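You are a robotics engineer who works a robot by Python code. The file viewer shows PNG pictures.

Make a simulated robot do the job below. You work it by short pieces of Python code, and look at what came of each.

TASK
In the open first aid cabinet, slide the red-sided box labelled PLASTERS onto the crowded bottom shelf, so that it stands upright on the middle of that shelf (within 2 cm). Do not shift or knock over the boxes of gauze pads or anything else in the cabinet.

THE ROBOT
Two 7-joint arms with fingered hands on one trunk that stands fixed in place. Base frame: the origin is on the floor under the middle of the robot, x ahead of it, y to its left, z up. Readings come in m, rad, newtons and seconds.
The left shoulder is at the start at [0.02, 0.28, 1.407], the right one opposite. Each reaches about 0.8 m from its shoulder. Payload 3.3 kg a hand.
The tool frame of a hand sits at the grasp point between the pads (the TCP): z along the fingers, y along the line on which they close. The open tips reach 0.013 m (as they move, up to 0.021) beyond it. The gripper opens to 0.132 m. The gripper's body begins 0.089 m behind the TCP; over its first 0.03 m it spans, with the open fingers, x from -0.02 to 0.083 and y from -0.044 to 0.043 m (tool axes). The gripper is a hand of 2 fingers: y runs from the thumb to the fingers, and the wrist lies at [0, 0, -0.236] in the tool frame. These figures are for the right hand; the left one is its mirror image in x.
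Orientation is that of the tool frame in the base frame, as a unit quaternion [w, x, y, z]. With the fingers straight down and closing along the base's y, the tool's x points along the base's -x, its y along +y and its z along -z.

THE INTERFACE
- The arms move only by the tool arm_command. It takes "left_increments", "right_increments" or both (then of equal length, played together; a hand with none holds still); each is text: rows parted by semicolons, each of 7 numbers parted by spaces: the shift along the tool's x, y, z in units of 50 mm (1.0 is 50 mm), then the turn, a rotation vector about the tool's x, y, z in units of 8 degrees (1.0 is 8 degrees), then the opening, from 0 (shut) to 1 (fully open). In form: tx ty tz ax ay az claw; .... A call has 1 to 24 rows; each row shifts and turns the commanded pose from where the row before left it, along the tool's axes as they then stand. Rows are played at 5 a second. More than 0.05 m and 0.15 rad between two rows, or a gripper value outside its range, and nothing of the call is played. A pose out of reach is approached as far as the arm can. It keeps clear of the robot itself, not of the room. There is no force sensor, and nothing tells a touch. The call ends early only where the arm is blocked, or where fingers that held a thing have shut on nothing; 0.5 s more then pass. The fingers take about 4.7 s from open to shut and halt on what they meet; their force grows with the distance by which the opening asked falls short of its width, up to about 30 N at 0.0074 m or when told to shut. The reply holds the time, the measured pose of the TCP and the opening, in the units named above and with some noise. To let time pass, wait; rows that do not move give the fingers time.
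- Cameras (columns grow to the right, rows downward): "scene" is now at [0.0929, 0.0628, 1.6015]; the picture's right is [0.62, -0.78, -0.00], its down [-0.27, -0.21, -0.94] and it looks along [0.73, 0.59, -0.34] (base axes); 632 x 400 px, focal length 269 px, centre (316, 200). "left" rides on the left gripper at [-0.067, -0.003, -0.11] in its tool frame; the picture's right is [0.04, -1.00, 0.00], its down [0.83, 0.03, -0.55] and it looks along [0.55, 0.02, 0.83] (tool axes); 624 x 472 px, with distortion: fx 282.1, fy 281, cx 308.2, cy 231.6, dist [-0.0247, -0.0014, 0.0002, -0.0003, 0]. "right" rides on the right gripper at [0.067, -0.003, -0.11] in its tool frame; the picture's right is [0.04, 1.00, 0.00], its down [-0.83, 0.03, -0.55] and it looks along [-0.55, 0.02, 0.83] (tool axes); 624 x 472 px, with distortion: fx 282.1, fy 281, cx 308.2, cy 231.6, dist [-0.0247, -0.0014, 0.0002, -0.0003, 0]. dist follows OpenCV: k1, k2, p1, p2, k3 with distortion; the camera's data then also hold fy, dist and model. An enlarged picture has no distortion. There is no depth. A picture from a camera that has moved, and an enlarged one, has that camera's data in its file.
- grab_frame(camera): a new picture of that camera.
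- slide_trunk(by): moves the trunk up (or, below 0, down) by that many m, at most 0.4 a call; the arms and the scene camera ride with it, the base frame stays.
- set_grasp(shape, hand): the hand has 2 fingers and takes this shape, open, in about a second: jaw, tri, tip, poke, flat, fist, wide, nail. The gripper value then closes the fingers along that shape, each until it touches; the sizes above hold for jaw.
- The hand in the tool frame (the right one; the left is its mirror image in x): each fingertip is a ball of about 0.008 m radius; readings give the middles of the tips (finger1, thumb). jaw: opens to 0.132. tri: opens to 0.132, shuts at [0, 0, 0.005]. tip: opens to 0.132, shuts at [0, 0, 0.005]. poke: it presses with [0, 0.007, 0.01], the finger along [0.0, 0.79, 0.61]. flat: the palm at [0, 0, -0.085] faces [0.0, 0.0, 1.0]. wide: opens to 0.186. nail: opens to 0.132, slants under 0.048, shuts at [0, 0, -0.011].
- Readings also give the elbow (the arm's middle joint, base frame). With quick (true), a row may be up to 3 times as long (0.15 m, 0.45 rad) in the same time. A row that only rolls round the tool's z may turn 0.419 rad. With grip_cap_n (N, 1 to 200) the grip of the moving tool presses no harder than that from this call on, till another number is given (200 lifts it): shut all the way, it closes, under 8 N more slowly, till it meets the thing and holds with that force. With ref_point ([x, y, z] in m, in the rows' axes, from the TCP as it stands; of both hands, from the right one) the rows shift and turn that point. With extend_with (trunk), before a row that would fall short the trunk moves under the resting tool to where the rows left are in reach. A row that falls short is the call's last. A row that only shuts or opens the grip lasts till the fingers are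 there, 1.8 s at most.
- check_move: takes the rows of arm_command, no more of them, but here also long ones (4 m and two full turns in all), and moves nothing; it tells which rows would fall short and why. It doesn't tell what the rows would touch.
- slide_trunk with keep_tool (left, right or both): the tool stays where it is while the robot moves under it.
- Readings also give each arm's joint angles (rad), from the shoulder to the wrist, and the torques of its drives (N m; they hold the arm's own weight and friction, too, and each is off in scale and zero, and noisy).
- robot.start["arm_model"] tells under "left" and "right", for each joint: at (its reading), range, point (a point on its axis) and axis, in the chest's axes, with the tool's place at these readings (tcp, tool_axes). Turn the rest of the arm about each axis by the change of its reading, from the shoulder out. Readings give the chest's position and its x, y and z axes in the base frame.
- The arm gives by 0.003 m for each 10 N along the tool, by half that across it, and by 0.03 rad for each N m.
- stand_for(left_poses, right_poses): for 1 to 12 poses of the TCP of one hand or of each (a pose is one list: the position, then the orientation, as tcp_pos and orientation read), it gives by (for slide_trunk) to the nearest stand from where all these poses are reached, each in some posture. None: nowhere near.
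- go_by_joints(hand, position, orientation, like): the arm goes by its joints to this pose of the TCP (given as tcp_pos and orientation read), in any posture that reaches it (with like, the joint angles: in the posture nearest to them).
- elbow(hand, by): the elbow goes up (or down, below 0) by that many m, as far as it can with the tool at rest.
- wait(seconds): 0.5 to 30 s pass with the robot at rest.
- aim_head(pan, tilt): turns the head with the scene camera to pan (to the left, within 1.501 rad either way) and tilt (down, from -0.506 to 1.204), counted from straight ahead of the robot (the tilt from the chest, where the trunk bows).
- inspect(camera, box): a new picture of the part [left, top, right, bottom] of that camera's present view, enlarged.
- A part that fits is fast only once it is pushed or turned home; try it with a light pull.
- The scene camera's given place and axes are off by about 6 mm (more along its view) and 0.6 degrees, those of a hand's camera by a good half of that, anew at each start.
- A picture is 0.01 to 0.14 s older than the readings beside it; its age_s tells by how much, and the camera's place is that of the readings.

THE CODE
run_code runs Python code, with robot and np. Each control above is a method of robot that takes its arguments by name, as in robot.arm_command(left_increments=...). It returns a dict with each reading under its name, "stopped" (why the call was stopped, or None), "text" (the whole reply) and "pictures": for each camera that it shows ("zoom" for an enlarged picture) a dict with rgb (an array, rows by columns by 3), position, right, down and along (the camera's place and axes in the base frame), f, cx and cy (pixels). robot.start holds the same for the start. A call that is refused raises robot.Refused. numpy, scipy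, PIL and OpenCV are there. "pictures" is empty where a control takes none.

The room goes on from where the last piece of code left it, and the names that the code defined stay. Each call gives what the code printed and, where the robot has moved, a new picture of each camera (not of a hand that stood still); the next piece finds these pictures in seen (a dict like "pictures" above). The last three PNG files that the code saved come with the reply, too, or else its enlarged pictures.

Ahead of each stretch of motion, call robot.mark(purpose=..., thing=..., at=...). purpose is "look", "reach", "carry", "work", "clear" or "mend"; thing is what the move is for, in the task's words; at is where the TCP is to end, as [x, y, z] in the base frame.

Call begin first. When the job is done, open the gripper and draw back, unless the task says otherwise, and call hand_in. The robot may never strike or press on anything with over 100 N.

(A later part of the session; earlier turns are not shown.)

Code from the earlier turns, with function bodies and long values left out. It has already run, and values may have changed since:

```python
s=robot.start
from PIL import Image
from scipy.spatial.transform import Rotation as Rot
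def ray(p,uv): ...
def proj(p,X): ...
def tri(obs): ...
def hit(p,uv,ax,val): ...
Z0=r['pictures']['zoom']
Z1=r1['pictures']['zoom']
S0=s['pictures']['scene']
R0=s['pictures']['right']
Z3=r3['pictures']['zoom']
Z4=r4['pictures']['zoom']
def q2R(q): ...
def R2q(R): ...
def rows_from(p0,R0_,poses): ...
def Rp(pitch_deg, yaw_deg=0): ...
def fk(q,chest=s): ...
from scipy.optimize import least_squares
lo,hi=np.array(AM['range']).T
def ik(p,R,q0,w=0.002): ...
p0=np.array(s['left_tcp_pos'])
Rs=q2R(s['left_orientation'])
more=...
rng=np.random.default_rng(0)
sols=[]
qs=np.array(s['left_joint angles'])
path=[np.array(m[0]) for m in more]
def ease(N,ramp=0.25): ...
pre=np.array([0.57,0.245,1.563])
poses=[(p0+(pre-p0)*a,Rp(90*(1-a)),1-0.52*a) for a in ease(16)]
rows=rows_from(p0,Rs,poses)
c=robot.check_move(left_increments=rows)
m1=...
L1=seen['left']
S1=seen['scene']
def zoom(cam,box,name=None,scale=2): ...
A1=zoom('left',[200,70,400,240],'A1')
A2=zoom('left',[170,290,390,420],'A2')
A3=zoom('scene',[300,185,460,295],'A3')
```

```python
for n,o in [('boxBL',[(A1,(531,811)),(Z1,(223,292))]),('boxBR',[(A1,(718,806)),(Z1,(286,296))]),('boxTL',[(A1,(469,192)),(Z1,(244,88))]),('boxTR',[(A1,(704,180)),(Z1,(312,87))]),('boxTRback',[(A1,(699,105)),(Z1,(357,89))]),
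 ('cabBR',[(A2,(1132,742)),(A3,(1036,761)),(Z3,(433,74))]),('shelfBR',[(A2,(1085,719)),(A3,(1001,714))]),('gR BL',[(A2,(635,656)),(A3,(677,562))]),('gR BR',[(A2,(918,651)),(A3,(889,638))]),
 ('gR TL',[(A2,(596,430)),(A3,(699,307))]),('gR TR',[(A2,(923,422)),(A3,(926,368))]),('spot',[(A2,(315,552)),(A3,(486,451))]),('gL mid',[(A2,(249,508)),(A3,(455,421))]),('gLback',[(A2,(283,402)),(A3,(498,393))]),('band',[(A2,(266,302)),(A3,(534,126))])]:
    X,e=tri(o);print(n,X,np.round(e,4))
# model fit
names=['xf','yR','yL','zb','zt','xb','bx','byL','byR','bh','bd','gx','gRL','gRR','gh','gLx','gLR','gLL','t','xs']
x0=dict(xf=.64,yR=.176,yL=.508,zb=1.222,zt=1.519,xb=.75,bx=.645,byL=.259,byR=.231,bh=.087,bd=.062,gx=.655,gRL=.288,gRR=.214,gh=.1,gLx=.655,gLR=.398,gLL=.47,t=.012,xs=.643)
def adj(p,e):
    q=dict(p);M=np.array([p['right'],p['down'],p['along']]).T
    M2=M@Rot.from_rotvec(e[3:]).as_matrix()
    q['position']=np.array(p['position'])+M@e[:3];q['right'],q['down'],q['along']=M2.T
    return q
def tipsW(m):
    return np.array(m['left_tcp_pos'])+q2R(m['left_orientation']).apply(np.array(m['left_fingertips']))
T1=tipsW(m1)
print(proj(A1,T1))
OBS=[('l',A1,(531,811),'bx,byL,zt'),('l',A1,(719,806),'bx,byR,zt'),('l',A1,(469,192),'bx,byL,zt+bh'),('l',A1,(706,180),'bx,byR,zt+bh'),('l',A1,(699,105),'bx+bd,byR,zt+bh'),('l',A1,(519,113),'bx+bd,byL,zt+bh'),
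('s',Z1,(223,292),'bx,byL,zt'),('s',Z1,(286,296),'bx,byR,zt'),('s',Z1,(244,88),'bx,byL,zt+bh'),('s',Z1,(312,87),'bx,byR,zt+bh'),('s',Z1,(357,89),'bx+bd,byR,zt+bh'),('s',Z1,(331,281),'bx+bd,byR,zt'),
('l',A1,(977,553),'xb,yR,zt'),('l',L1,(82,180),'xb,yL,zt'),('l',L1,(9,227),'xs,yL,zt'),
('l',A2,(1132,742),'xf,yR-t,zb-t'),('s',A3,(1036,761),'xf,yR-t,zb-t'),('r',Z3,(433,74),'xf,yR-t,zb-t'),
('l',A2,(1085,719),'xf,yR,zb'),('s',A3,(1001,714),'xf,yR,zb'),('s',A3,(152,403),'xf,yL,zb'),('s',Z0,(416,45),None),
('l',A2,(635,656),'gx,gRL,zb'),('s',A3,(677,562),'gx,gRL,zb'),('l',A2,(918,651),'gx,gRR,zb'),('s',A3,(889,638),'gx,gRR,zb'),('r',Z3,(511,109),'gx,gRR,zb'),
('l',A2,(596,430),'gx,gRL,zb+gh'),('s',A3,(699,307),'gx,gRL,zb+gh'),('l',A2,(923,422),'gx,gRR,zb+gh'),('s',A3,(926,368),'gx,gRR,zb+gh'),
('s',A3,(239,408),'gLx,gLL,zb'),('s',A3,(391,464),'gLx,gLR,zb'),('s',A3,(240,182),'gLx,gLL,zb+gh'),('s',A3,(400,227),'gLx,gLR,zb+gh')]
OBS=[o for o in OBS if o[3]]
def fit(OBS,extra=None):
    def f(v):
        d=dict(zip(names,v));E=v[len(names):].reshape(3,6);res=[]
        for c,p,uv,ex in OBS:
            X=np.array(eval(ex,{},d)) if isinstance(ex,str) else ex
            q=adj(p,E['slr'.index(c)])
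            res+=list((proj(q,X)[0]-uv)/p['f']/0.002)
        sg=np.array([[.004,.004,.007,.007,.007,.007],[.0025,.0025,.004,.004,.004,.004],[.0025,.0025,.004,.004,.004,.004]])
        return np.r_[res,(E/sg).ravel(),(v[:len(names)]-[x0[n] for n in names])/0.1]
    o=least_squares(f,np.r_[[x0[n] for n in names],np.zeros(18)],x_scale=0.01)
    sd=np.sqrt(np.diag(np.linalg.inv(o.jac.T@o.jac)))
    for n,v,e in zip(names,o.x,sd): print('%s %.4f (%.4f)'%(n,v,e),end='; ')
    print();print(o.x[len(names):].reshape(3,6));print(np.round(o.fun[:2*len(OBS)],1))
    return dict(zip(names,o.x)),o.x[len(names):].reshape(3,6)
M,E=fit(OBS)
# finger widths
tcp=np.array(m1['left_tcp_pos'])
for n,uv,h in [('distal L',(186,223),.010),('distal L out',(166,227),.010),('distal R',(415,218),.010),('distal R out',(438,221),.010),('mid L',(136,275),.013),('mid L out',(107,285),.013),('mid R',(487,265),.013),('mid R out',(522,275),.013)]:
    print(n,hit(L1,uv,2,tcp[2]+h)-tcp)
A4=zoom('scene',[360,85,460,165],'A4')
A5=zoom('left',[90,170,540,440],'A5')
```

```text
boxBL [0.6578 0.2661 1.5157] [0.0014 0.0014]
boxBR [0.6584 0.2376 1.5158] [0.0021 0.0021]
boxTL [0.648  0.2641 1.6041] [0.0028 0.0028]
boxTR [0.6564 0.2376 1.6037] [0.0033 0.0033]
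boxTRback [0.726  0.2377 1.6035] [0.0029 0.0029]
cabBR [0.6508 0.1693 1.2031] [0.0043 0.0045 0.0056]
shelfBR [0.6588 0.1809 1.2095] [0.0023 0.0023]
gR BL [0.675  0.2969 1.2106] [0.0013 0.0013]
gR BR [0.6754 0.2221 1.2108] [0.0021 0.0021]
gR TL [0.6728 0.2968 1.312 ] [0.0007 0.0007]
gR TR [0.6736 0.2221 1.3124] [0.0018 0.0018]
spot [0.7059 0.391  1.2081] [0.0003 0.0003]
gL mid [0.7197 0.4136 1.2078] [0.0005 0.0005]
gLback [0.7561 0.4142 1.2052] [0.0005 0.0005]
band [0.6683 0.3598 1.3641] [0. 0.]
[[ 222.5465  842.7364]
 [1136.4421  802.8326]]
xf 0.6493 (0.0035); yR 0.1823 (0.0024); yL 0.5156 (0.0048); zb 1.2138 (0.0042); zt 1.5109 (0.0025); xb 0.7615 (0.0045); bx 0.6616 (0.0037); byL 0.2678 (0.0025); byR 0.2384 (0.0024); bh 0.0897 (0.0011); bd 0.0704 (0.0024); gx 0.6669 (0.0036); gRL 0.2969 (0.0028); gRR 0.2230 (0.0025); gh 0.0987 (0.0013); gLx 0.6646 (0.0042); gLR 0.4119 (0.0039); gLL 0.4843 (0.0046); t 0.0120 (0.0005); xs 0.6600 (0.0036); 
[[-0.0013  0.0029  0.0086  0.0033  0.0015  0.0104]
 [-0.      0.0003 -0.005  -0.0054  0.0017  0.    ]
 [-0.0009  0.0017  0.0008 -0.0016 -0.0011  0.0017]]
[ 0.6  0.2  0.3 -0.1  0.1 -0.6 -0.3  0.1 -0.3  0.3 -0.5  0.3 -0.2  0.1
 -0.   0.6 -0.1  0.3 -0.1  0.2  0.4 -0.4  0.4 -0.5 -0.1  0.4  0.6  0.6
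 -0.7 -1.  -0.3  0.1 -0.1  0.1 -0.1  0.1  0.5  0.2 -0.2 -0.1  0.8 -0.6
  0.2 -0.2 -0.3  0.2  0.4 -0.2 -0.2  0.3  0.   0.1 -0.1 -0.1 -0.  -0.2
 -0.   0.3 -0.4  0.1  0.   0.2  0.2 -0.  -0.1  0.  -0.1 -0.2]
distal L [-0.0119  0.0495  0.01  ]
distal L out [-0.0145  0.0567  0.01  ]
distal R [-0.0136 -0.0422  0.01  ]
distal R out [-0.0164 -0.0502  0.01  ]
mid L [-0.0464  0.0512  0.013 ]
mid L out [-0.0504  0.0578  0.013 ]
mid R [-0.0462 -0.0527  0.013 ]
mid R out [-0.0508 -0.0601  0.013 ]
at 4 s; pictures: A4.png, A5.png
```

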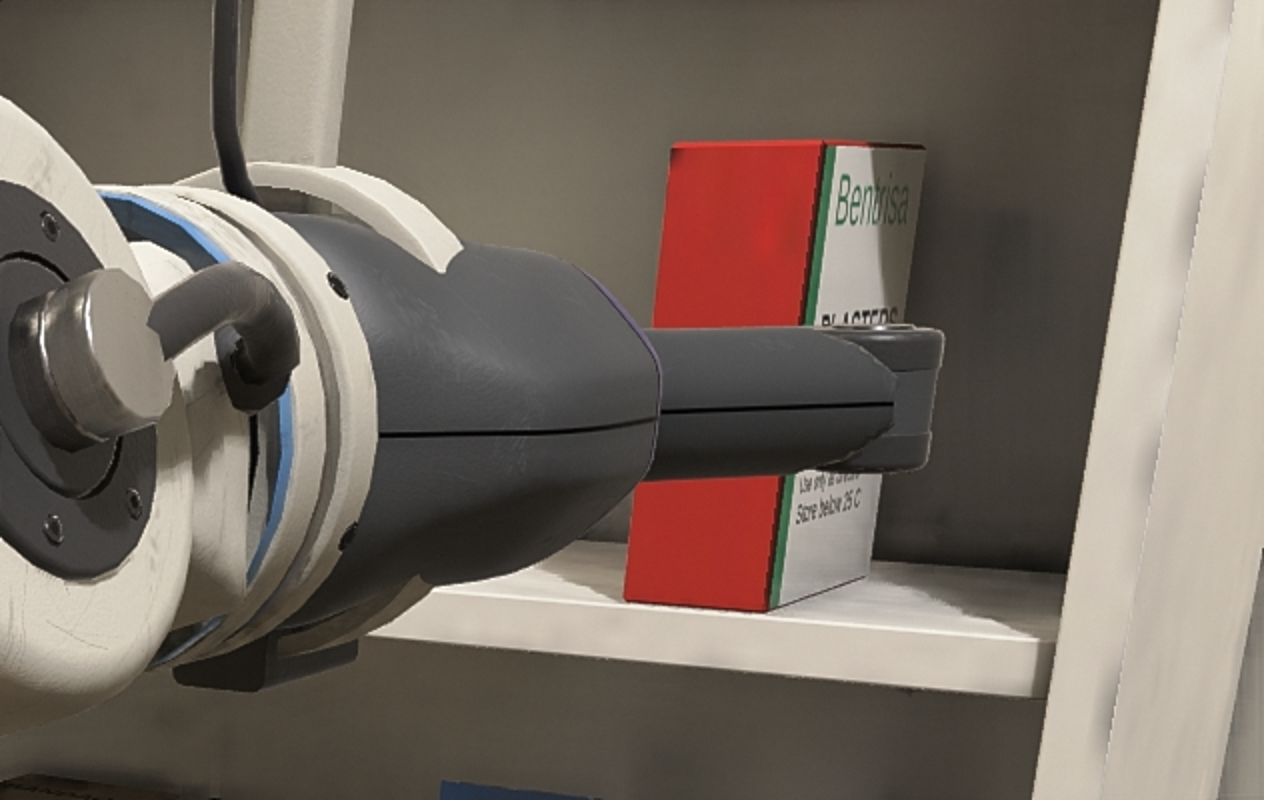

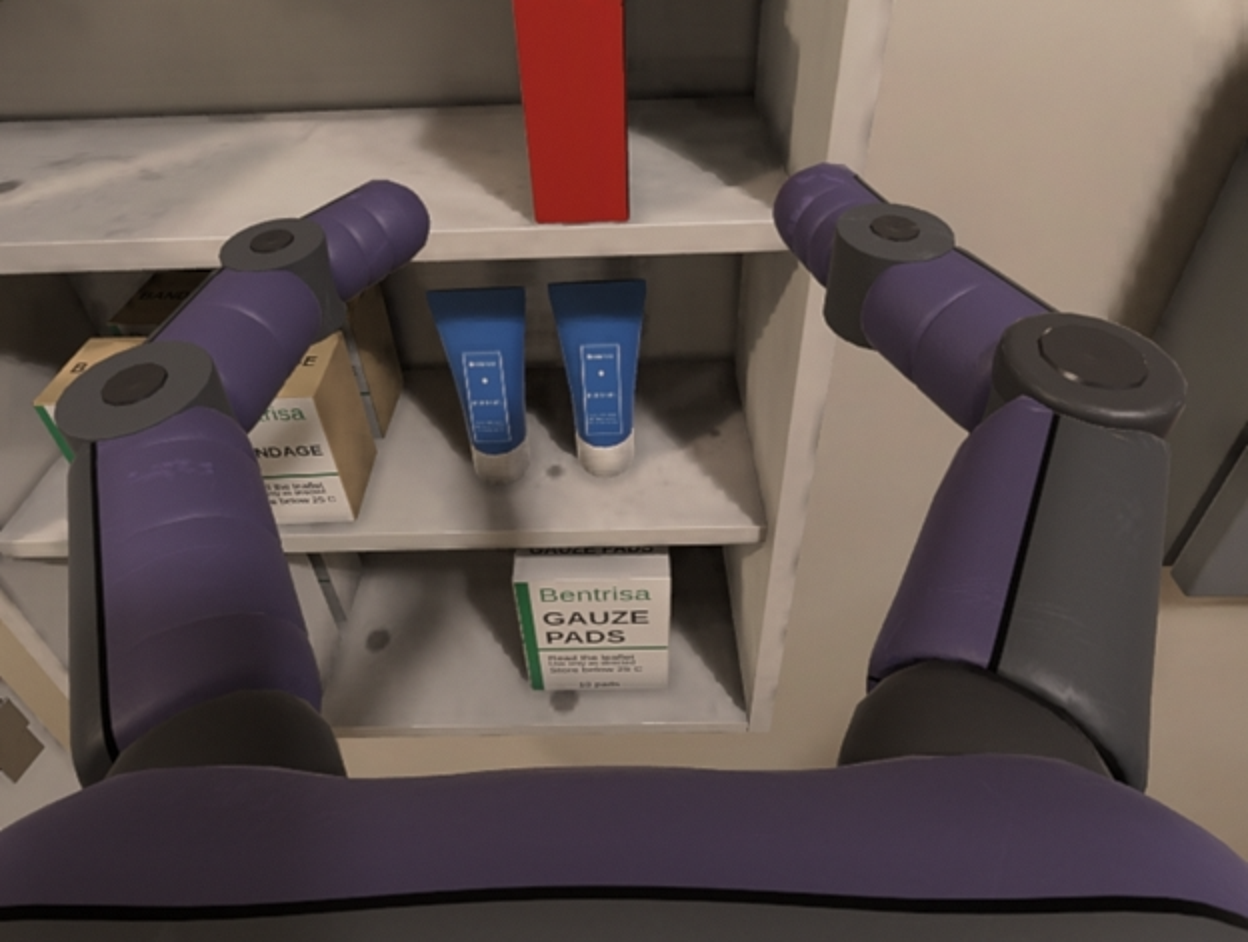

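```python
def line(m,target,Rt,g0,g1,N,ramp=0.3):
    p=np.array(m['left_tcp_pos']);R=q2R(m['left_orientation'])
    if Rt is None: Rt=R
    dr=(R.inv()*Rt).as_rotvec()
    return rows_from(p,R,[(p+(np.array(target)-p)*a,R*Rot.from_rotvec(dr*a),g0+(g1-g0)*a) for a in ease(N,ramp)])
p=np.array(m1['left_tcp_pos']);R=q2R(m1['left_orientation'])
G=np.array([0.685,0.2527,1.561])
poses=[]
for a in ease(8,0.3):
    b=min(1,a/0.6);b=b*b*(3-2*b)
    poses.append((p+(G-p)*np.array([a,b,b]),Rp(0),0.48-0.07*a))
m2=robot.arm_command(left_increments=rows_from(p,R,poses));print(m2['text'])
B1=zoom('left',[130,60,490,380],'B1')
B2=zoom('scene',[380,85,480,165],'B2')
```

```text
clock: 6.3
left_tcp_pos: [0.6845, 0.2528, 1.5627]
left_orientation: [0.708, 0.001, 0.707, 0.0]
left_grip_width: 0.0536
left_shape: jaw
left_fingertips: [[-0.0004, 0.036, 0.0062], [-0.0008, -0.0358, 0.0048]]
left_joint angles: [2.313, 0.51, -2.079, 1.442, -0.515, -0.592, -2.353]
left_joint torques: [13.73, -1.29, 3.69, -3.8, 1.19, -0.76, 0.12]
left_elbow: [0.2244, 0.4008, 1.5742]
right_tcp_pos: [0.4473, -0.1718, 1.3595]
right_orientation: [-0.001, 0.0, 1.0, -0.001]
right_grip_width: 0.132
right_shape: jaw
right_fingertips: [[0.0003, 0.074, 0.005], [0.0001, -0.0745, 0.0054]]
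right_joint angles: [2.484, -0.084, -2.52, 1.103, -1.182, 1.236, 0.963]
right_joint torques: [10.16, 3.54, 2.09, -4.03, -0.14, 0.1, 0.09]
right_elbow: [0.2155, -0.2396, 1.6213]
left joints allow a turn about the tool's z of: [0.873, -6.283]
trunk travel left (down, up): [-0.688, 0.073]
chest position: [0.0056, 0.0021, 1.4043]
chest axes: [[1.0, 0.0, -0.0051], [0.0, 1.0, -0.0009], [0.0051, 0.0009, 1.0]]
head pan, tilt: [0.674, 0.344]
at 6 s; pictures: scene, left, B1.png, B2.png
```

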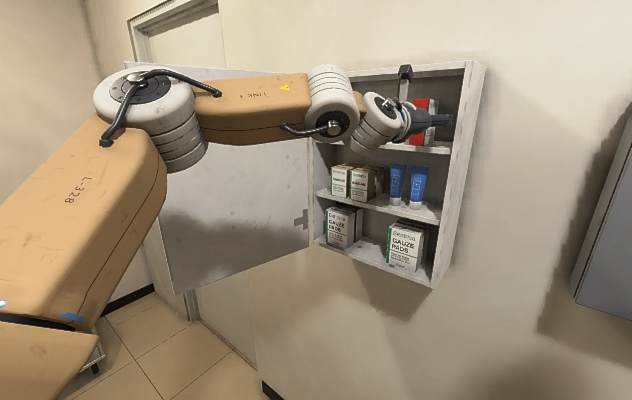

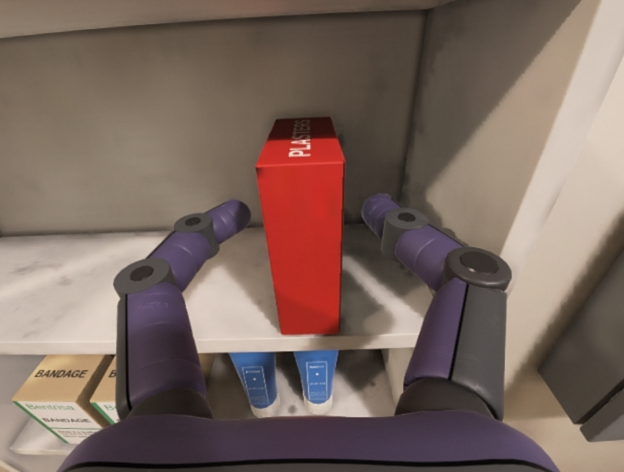

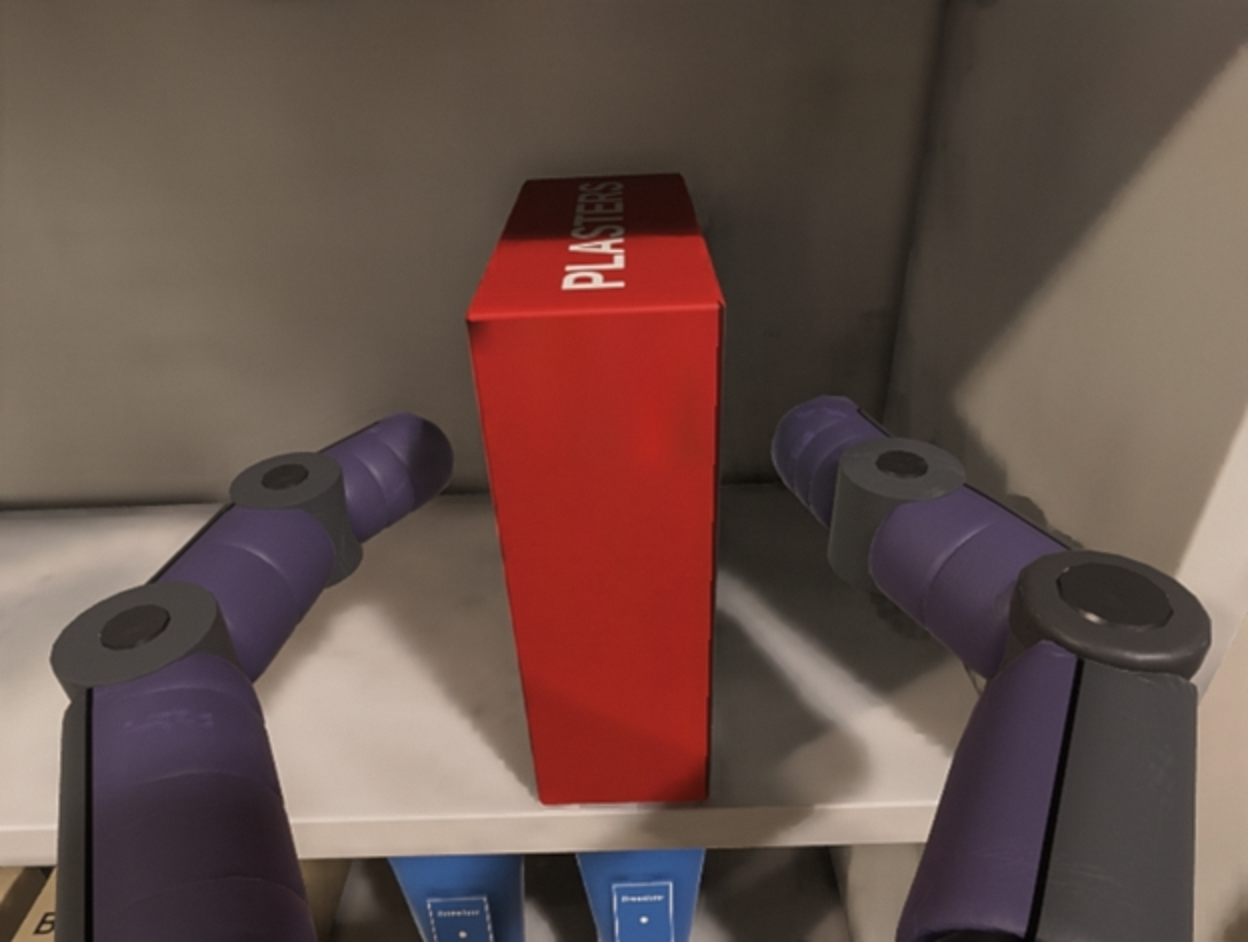

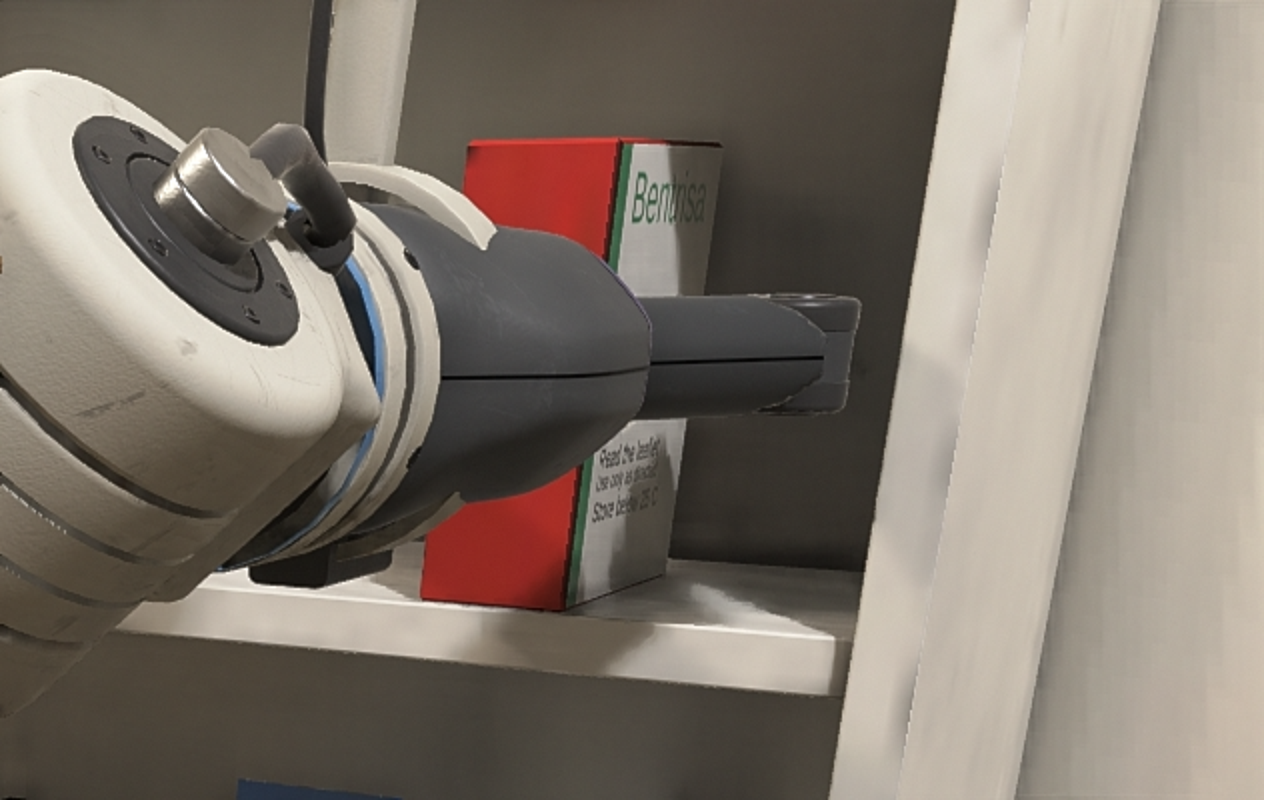

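```python
L2=seen['left']
OBS+=[('l',B1,(540,804),'bx,byL,zt'),('l',B1,(708,801),'bx,byR,zt'),('l',B1,(467,319),'bx,byL,zt+bh'),('l',B1,(724,303),'bx,byR,zt+bh'),('l',B1,(681,173),'bx+bd,byR,zt+bh'),('l',B1,(525,180),'bx+bd,byL,zt+bh')]
M,E=fit(OBS)
print(proj(adj(B1,E[1]),tipsW(m2)))
```

```text
xf 0.6502 (0.0030); yR 0.1832 (0.0023); yL 0.5176 (0.0030); zb 1.2130 (0.0033); zt 1.5107 (0.0024); xb 0.7622 (0.0032); bx 0.6624 (0.0027); byL 0.2687 (0.0022); byR 0.2392 (0.0022); bh 0.0898 (0.0006); bd 0.0707 (0.0010); gx 0.6677 (0.0030); gRL 0.2980 (0.0024); gRR 0.2238 (0.0023); gh 0.0989 (0.0010); gLx 0.6655 (0.0036); gLR 0.4132 (0.0032); gLL 0.4859 (0.0036); t 0.0121 (0.0005); xs 0.6604 (0.0030); 
[[-0.0016  0.003   0.0085  0.0035  0.001   0.0106]
 [-0.0001  0.0001 -0.0048 -0.0054 -0.0011 -0.001 ]
 [-0.001   0.0017  0.001  -0.0016 -0.0012  0.0017]]
[ 0.2  0.1  0.1 -0.1 -0.5 -0.5 -0.7  0.2 -0.2  0.4 -0.5  0.3 -0.3  0.1
  0.   0.6 -0.2  0.3 -0.1  0.2  0.5 -0.4  0.5 -0.5  0.   0.7  0.8  0.6
 -0.8 -1.2 -0.4  0.2 -0.1  0.1 -0.2  0.2  0.4  0.3 -0.2 -0.2  0.7 -0.6
  0.3 -0.4 -0.2  0.2  0.4 -0.1 -0.2  0.3  0.1  0.1 -0.1 -0.2 -0.  -0.2
 -0.   0.4 -0.4  0.1  0.1  0.2  0.2 -0.  -0.1  0.  -0.2 -0.2  1.   0.6
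  0.4 -0.6 -0.1 -1.6 -0.3  1.6  0.5 -0.2 -0.3 -0. ]
[[407.1078 471.7045]
 [833.1721 458.5347]]
at 6 s; pictures: none, as the robot has not moved
```

```python
m3=robot.arm_command(left_increments='0 0.02 0.04 0 0 0 0.36; 0 0 0 0 0 0 0',grip_cap_n=12);print(m3['text'])
C1=zoom('left',[130,60,490,380],'C1')
C2=zoom('scene',[380,85,480,165],'C2')
```

```text
clock: 8.1
left_tcp_pos: [0.6875, 0.2529, 1.563]
left_orientation: [0.708, 0.001, 0.706, 0.0]
left_grip_width: 0.0272
left_shape: jaw
left_fingertips: [[0.0003, 0.0198, 0.0033], [0.0003, -0.0205, 0.0042]]
left_joint angles: [2.309, 0.508, -2.082, 1.435, -0.506, -0.588, -2.358]
left_joint torques: [14.17, -1.08, 3.96, -3.7, 1.08, -0.58, 0.13]
left_elbow: [0.2281, 0.4008, 1.5743]
right_tcp_pos: [0.4474, -0.1718, 1.3594]
right_orientation: [-0.001, 0.0, 1.0, -0.001]
right_grip_width: 0.132
right_shape: jaw
right_fingertips: [[0.0003, 0.074, 0.005], [0.0001, -0.0745, 0.0054]]
right_joint angles: [2.482, -0.086, -2.522, 1.101, -1.18, 1.236, 0.963]
right_joint torques: [10.16, 3.91, 2.69, -3.37, -0.1, 0.01, 0.12]
right_elbow: [0.2155, -0.2396, 1.6213]
left joints allow a turn about the tool's z of: [0.873, -6.283]
trunk travel left (down, up): [-0.688, 0.073]
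chest position: [0.0055, 0.0021, 1.4043]
chest axes: [[1.0, 0.0, -0.005], [0.0, 1.0, -0.0009], [0.005, 0.0009, 1.0]]
head pan, tilt: [0.674, 0.344]
at 8 s; pictures: scene, left, C1.png, C2.png
```

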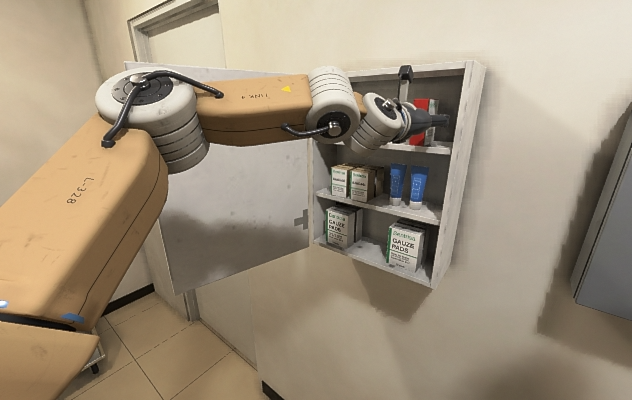

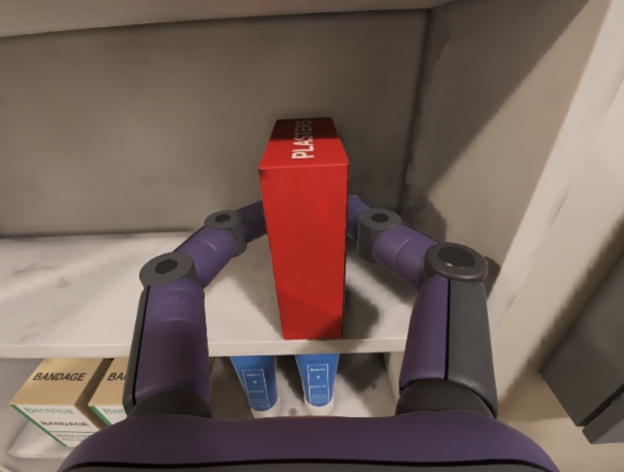

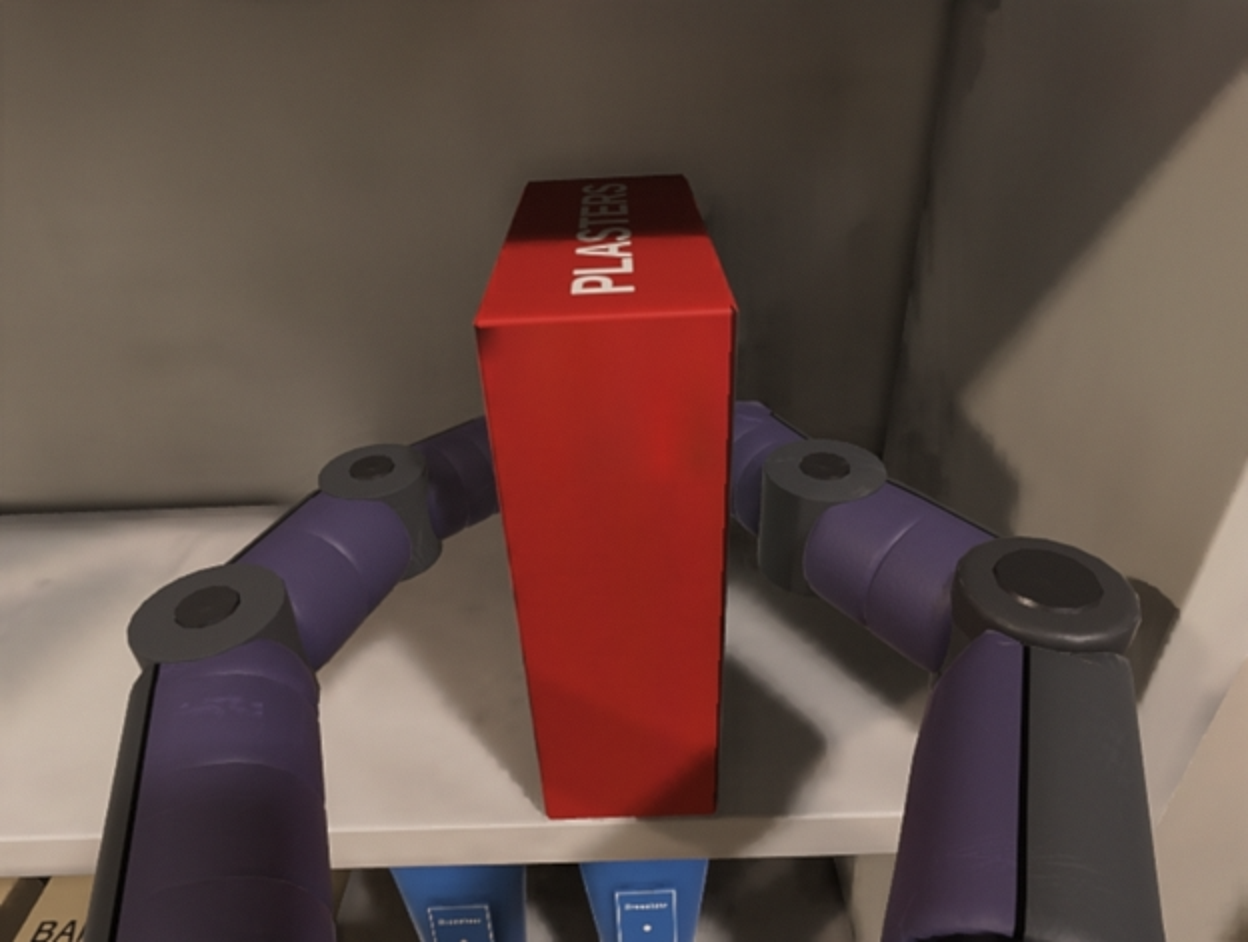

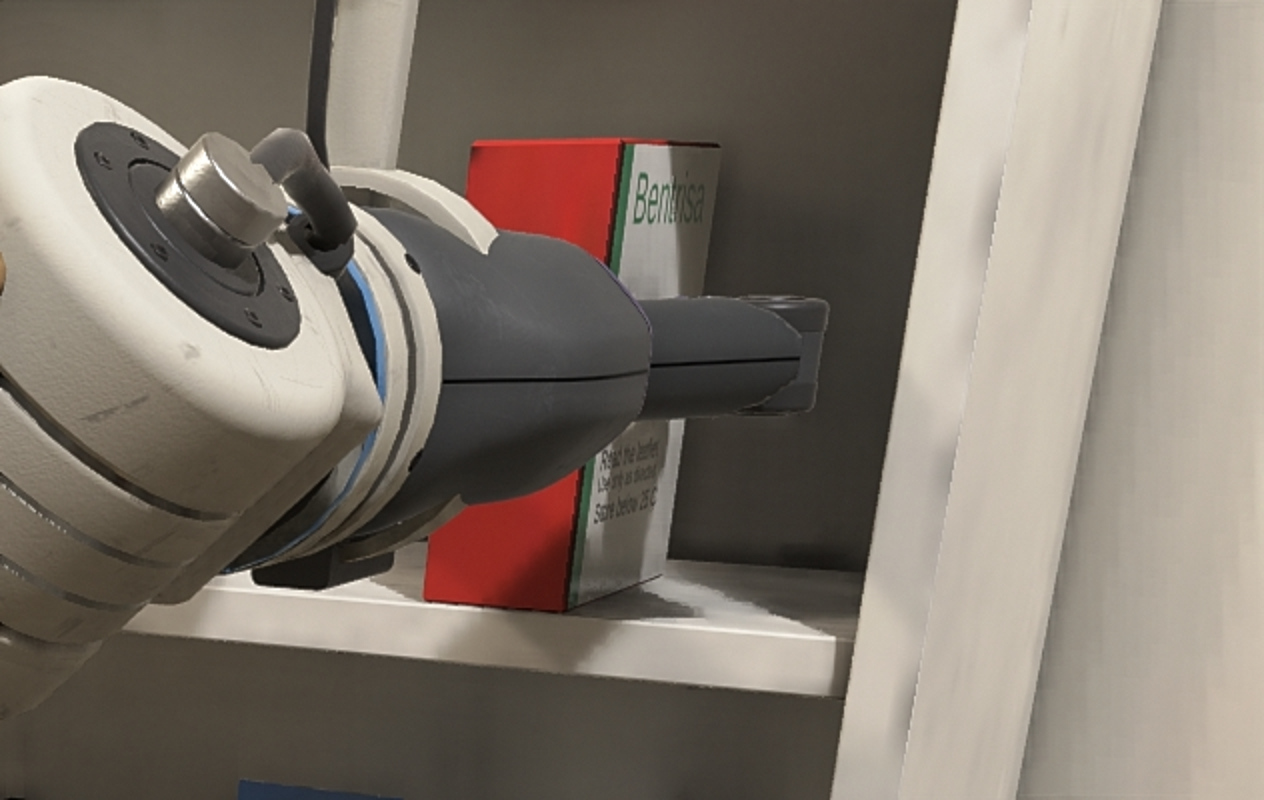

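```python
p=np.array(m3['left_tcp_pos']);R=q2R(m3['left_orientation'])
wp=[(0,0,.005),(-.003,0,.011),(-.016,0,.013),(-.038,0,.013),(-.063,0,.013),(-.086,.003,.013),(-.103,.016,.013),(-.111,.038,.013),(-.113,.063,.013),(-.113,.084,.013),(-.113,.096,.013),(-.113,.100,.013)]
poses=[(p+np.array(w),R,0) for w in wp]
rows_out=rows_from(p,R,poses)
print(robot.check_move(left_increments=rows_from(p,R,poses+[(np.array([.70,.353,1.565]),R,0)]))['text'])
q=np.array(m3['left_joint angles'])
for pp,RR,g in poses+[(np.array([.70,.353,1.565]),R,0)]:
    q,e=ik(pp,RR,q);print(pp,np.round(q,2),round(e,4),fk(q)[2][3],fk(q)[2][4])
print('door edge',hit(adj(Z4,E[0]),(180,232),2,M['zb']-M['t']),hit(adj(Z4,E[0]),(393,156),2,M['zb']-M['t']))
print('grey box corner',tri([(adj(S0,E[0]),(573,303)),(adj(L1,E[1]),(521,352)),(R0,(397,343))]))
```

```text
every row is in reach
left fingertips at the last pose, as now bent (base frame): [[0.705, 0.374, 1.565], [0.705, 0.333, 1.565]]
[0.6875 0.2529 1.568 ] [ 2.3   0.49 -2.08  1.39 -0.49 -0.57 -2.37] 0.0 [0.2293 0.3961 1.5749] [0.3914 0.2805 1.5938]
[0.6845 0.2529 1.574 ] [ 2.31  0.5  -2.08  1.4  -0.51 -0.56 -2.36] 0.0 [0.2269 0.3964 1.5777] [0.3881 0.2801 1.5996]
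[0.6715 0.2529 1.576 ] [ 2.34  0.52 -2.07  1.46 -0.55 -0.58 -2.34] 0.0 [0.2198 0.4032 1.5814] [0.3761 0.2804 1.6034]
[0.6495 0.2529 1.576 ] [ 2.38  0.56 -2.05  1.58 -0.61 -0.63 -2.29] 0.0 [0.2084 0.4142 1.5859] [0.3559 0.2807 1.6066]
[0.6245 0.2529 1.576 ] [ 2.43  0.61 -2.04  1.69 -0.69 -0.67 -2.22] 0.0 [0.1959 0.4246 1.5905] [0.3326 0.2799 1.6102]
[0.6015 0.2559 1.576 ] [ 2.47  0.65 -2.03  1.8  -0.77 -0.69 -2.16] 0.0 [0.1836 0.4346 1.5938] [0.3107 0.2813 1.613 ]
[0.5845 0.2689 1.576 ] [ 2.51  0.71 -2.03  1.88 -0.8  -0.7  -2.14] 0.0 [0.1703 0.4498 1.5917] [0.2938 0.2939 1.6134]
[0.5765 0.2909 1.576 ] [ 2.53  0.79 -2.04  1.91 -0.78 -0.68 -2.2 ] 0.0 [0.1576 0.469  1.5826] [0.285  0.3175 1.6112]
[0.5745 0.3159 1.576 ] [ 2.54  0.88 -2.05  1.92 -0.72 -0.65 -2.3 ] 0.0 [0.1465 0.4872 1.57  ] [0.2816 0.3446 1.6072]
[0.5745 0.3369 1.576 ] [ 2.55  0.94 -2.06  1.91 -0.68 -0.61 -2.38] 0.0 [0.1381 0.5001 1.559 ] [0.2802 0.3667 1.6035]
[0.5745 0.3489 1.576 ] [ 2.55  0.98 -2.07  1.9  -0.65 -0.59 -2.42] 0.0 [0.1334 0.5067 1.5527] [0.2794 0.3789 1.6013]
[0.5745 0.3529 1.576 ] [ 2.55  0.99 -2.07  1.9  -0.65 -0.58 -2.44] 0.0 [0.1318 0.5088 1.5506] [0.2791 0.383  1.6006]
[0.7   0.353 1.565] [ 2.27  0.69 -2.12  1.31 -0.31 -0.39 -2.59] 0.0 [0.2132 0.4468 1.5494] [0.3981 0.3761 1.5783]
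door edge [0.2839 0.6195 1.2009] [0.6223 0.5187 1.2009]
grey box corner (array([ 0.6896, -0.0489,  1.2527]), [0.0011376801290611833, 0.0022054221769650154, 0.0020622147704696015])
at 8 s; pictures: scene
```

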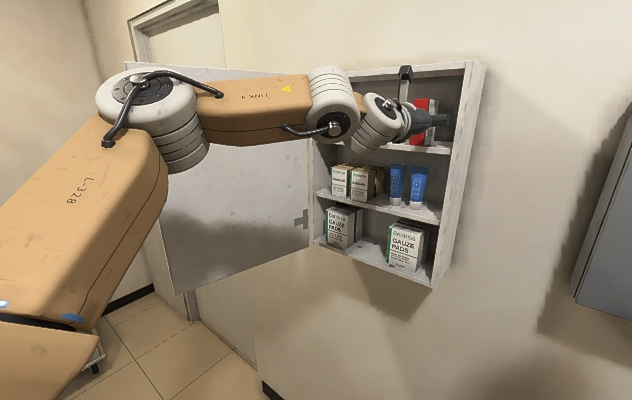

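```python
robot.mark(purpose='carry',thing='red-sided box labelled PLASTERS',at=[0.696,0.353,1.265])
m4=robot.arm_command(left_increments=rows_out);print(m4['text'])
```

```text
clock: 10.9
left_tcp_pos: [0.5757, 0.3547, 1.5756]
left_orientation: [0.708, 0.001, 0.707, 0.0]
left_grip_width: 0.0268
left_shape: jaw
left_fingertips: [[-0.0009, 0.0202, 0.0054], [0.0003, -0.0205, 0.0042]]
left_joint angles: [2.573, 0.988, -2.077, 1.916, -0.663, -0.585, -2.421]
left_joint torques: [9.91, -5.25, 4.56, -3.38, 1.29, -0.48, 0.11]
left_elbow: [0.1309, 0.5088, 1.5501]
right_tcp_pos: [0.4472, -0.1718, 1.3594]
right_orientation: [-0.001, 0.0, 1.0, -0.001]
right_grip_width: 0.132
right_shape: jaw
right_fingertips: [[0.0003, 0.074, 0.005], [0.0001, -0.0745, 0.0054]]
right_joint angles: [2.478, -0.08, -2.52, 1.103, -1.18, 1.23, 0.963]
right_joint torques: [9.8, 3.19, 2.49, -3.73, -0.09, 0.0, 0.12]
right_elbow: [0.2152, -0.2403, 1.6176]
left joints allow a turn about the tool's z of: [0.698, -5.585]
trunk travel left (down, up): [-0.688, 0.073]
chest position: [0.0046, 0.0022, 1.4058]
chest axes: [[1.0, 0.0, -0.0043], [0.0, 1.0, -0.0015], [0.0043, 0.0015, 1.0]]
head pan, tilt: [0.674, 0.344]
at 11 s; pictures: scene, left
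```

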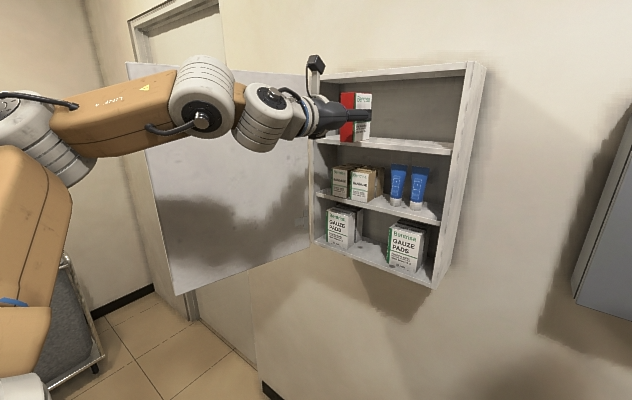

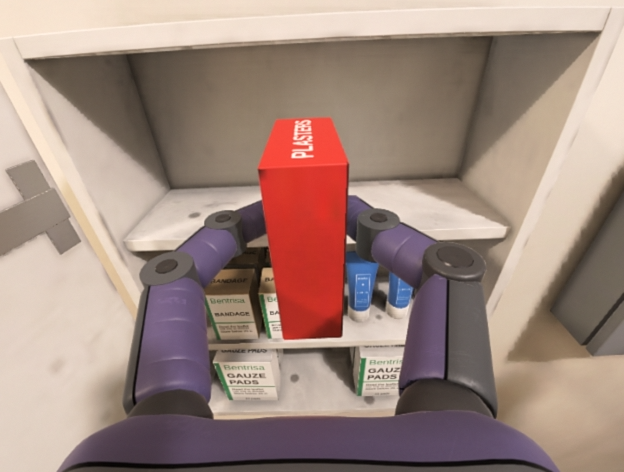

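```python
L4=seen['left']
D1=zoom('left',[190,320,420,430],None)
m5=robot.slide_trunk(by=-0.298);print(m5['text'])
E1=zoom('left',[80,60,550,400],'E1')
E2=zoom('scene',[300,70,470,180],'E2')
Image.fromarray(D1['rgb']).save('D1.png')
```

```text
clock: 15.2
left_tcp_pos: [0.5753, 0.3534, 1.2782]
left_orientation: [0.709, 0.001, 0.705, 0.0]
left_grip_width: 0.0269
left_shape: jaw
left_fingertips: [[-0.0009, 0.0202, 0.0054], [0.0003, -0.0205, 0.0042]]
left_joint angles: [2.077, 1.052, -1.258, 1.93, -0.997, -0.686, -2.569]
left_joint torques: [9.4, -2.32, 3.97, -2.02, 1.4, -0.44, 0.16]
left_elbow: [0.1802, 0.5187, 1.1889]
right_tcp_pos: [0.4464, -0.1724, 1.062]
right_orientation: [-0.001, 0.0, 1.0, -0.001]
right_grip_width: 0.132
right_shape: jaw
right_fingertips: [[0.0003, 0.074, 0.005], [0.0001, -0.0745, 0.0054]]
right_joint angles: [2.506, -0.049, -2.382, 1.077, -1.41, 1.138, 0.827]
right_joint torques: [9.26, 3.02, 2.4, -3.95, -0.08, 0.06, 0.02]
right_elbow: [0.2335, -0.2467, 1.3187]
trunk travel left (down, up): [-0.39, 0.371]
chest position: [0.0165, 0.0012, 1.1089]
chest axes: [[0.9982, -0.0001, -0.06], [0.0, 1.0, -0.0014], [0.06, 0.0014, 0.9982]]
head pan, tilt: [0.674, 0.344]
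at 15 s; pictures: scene, right, left, E1.png, E2.png, D1.png
```

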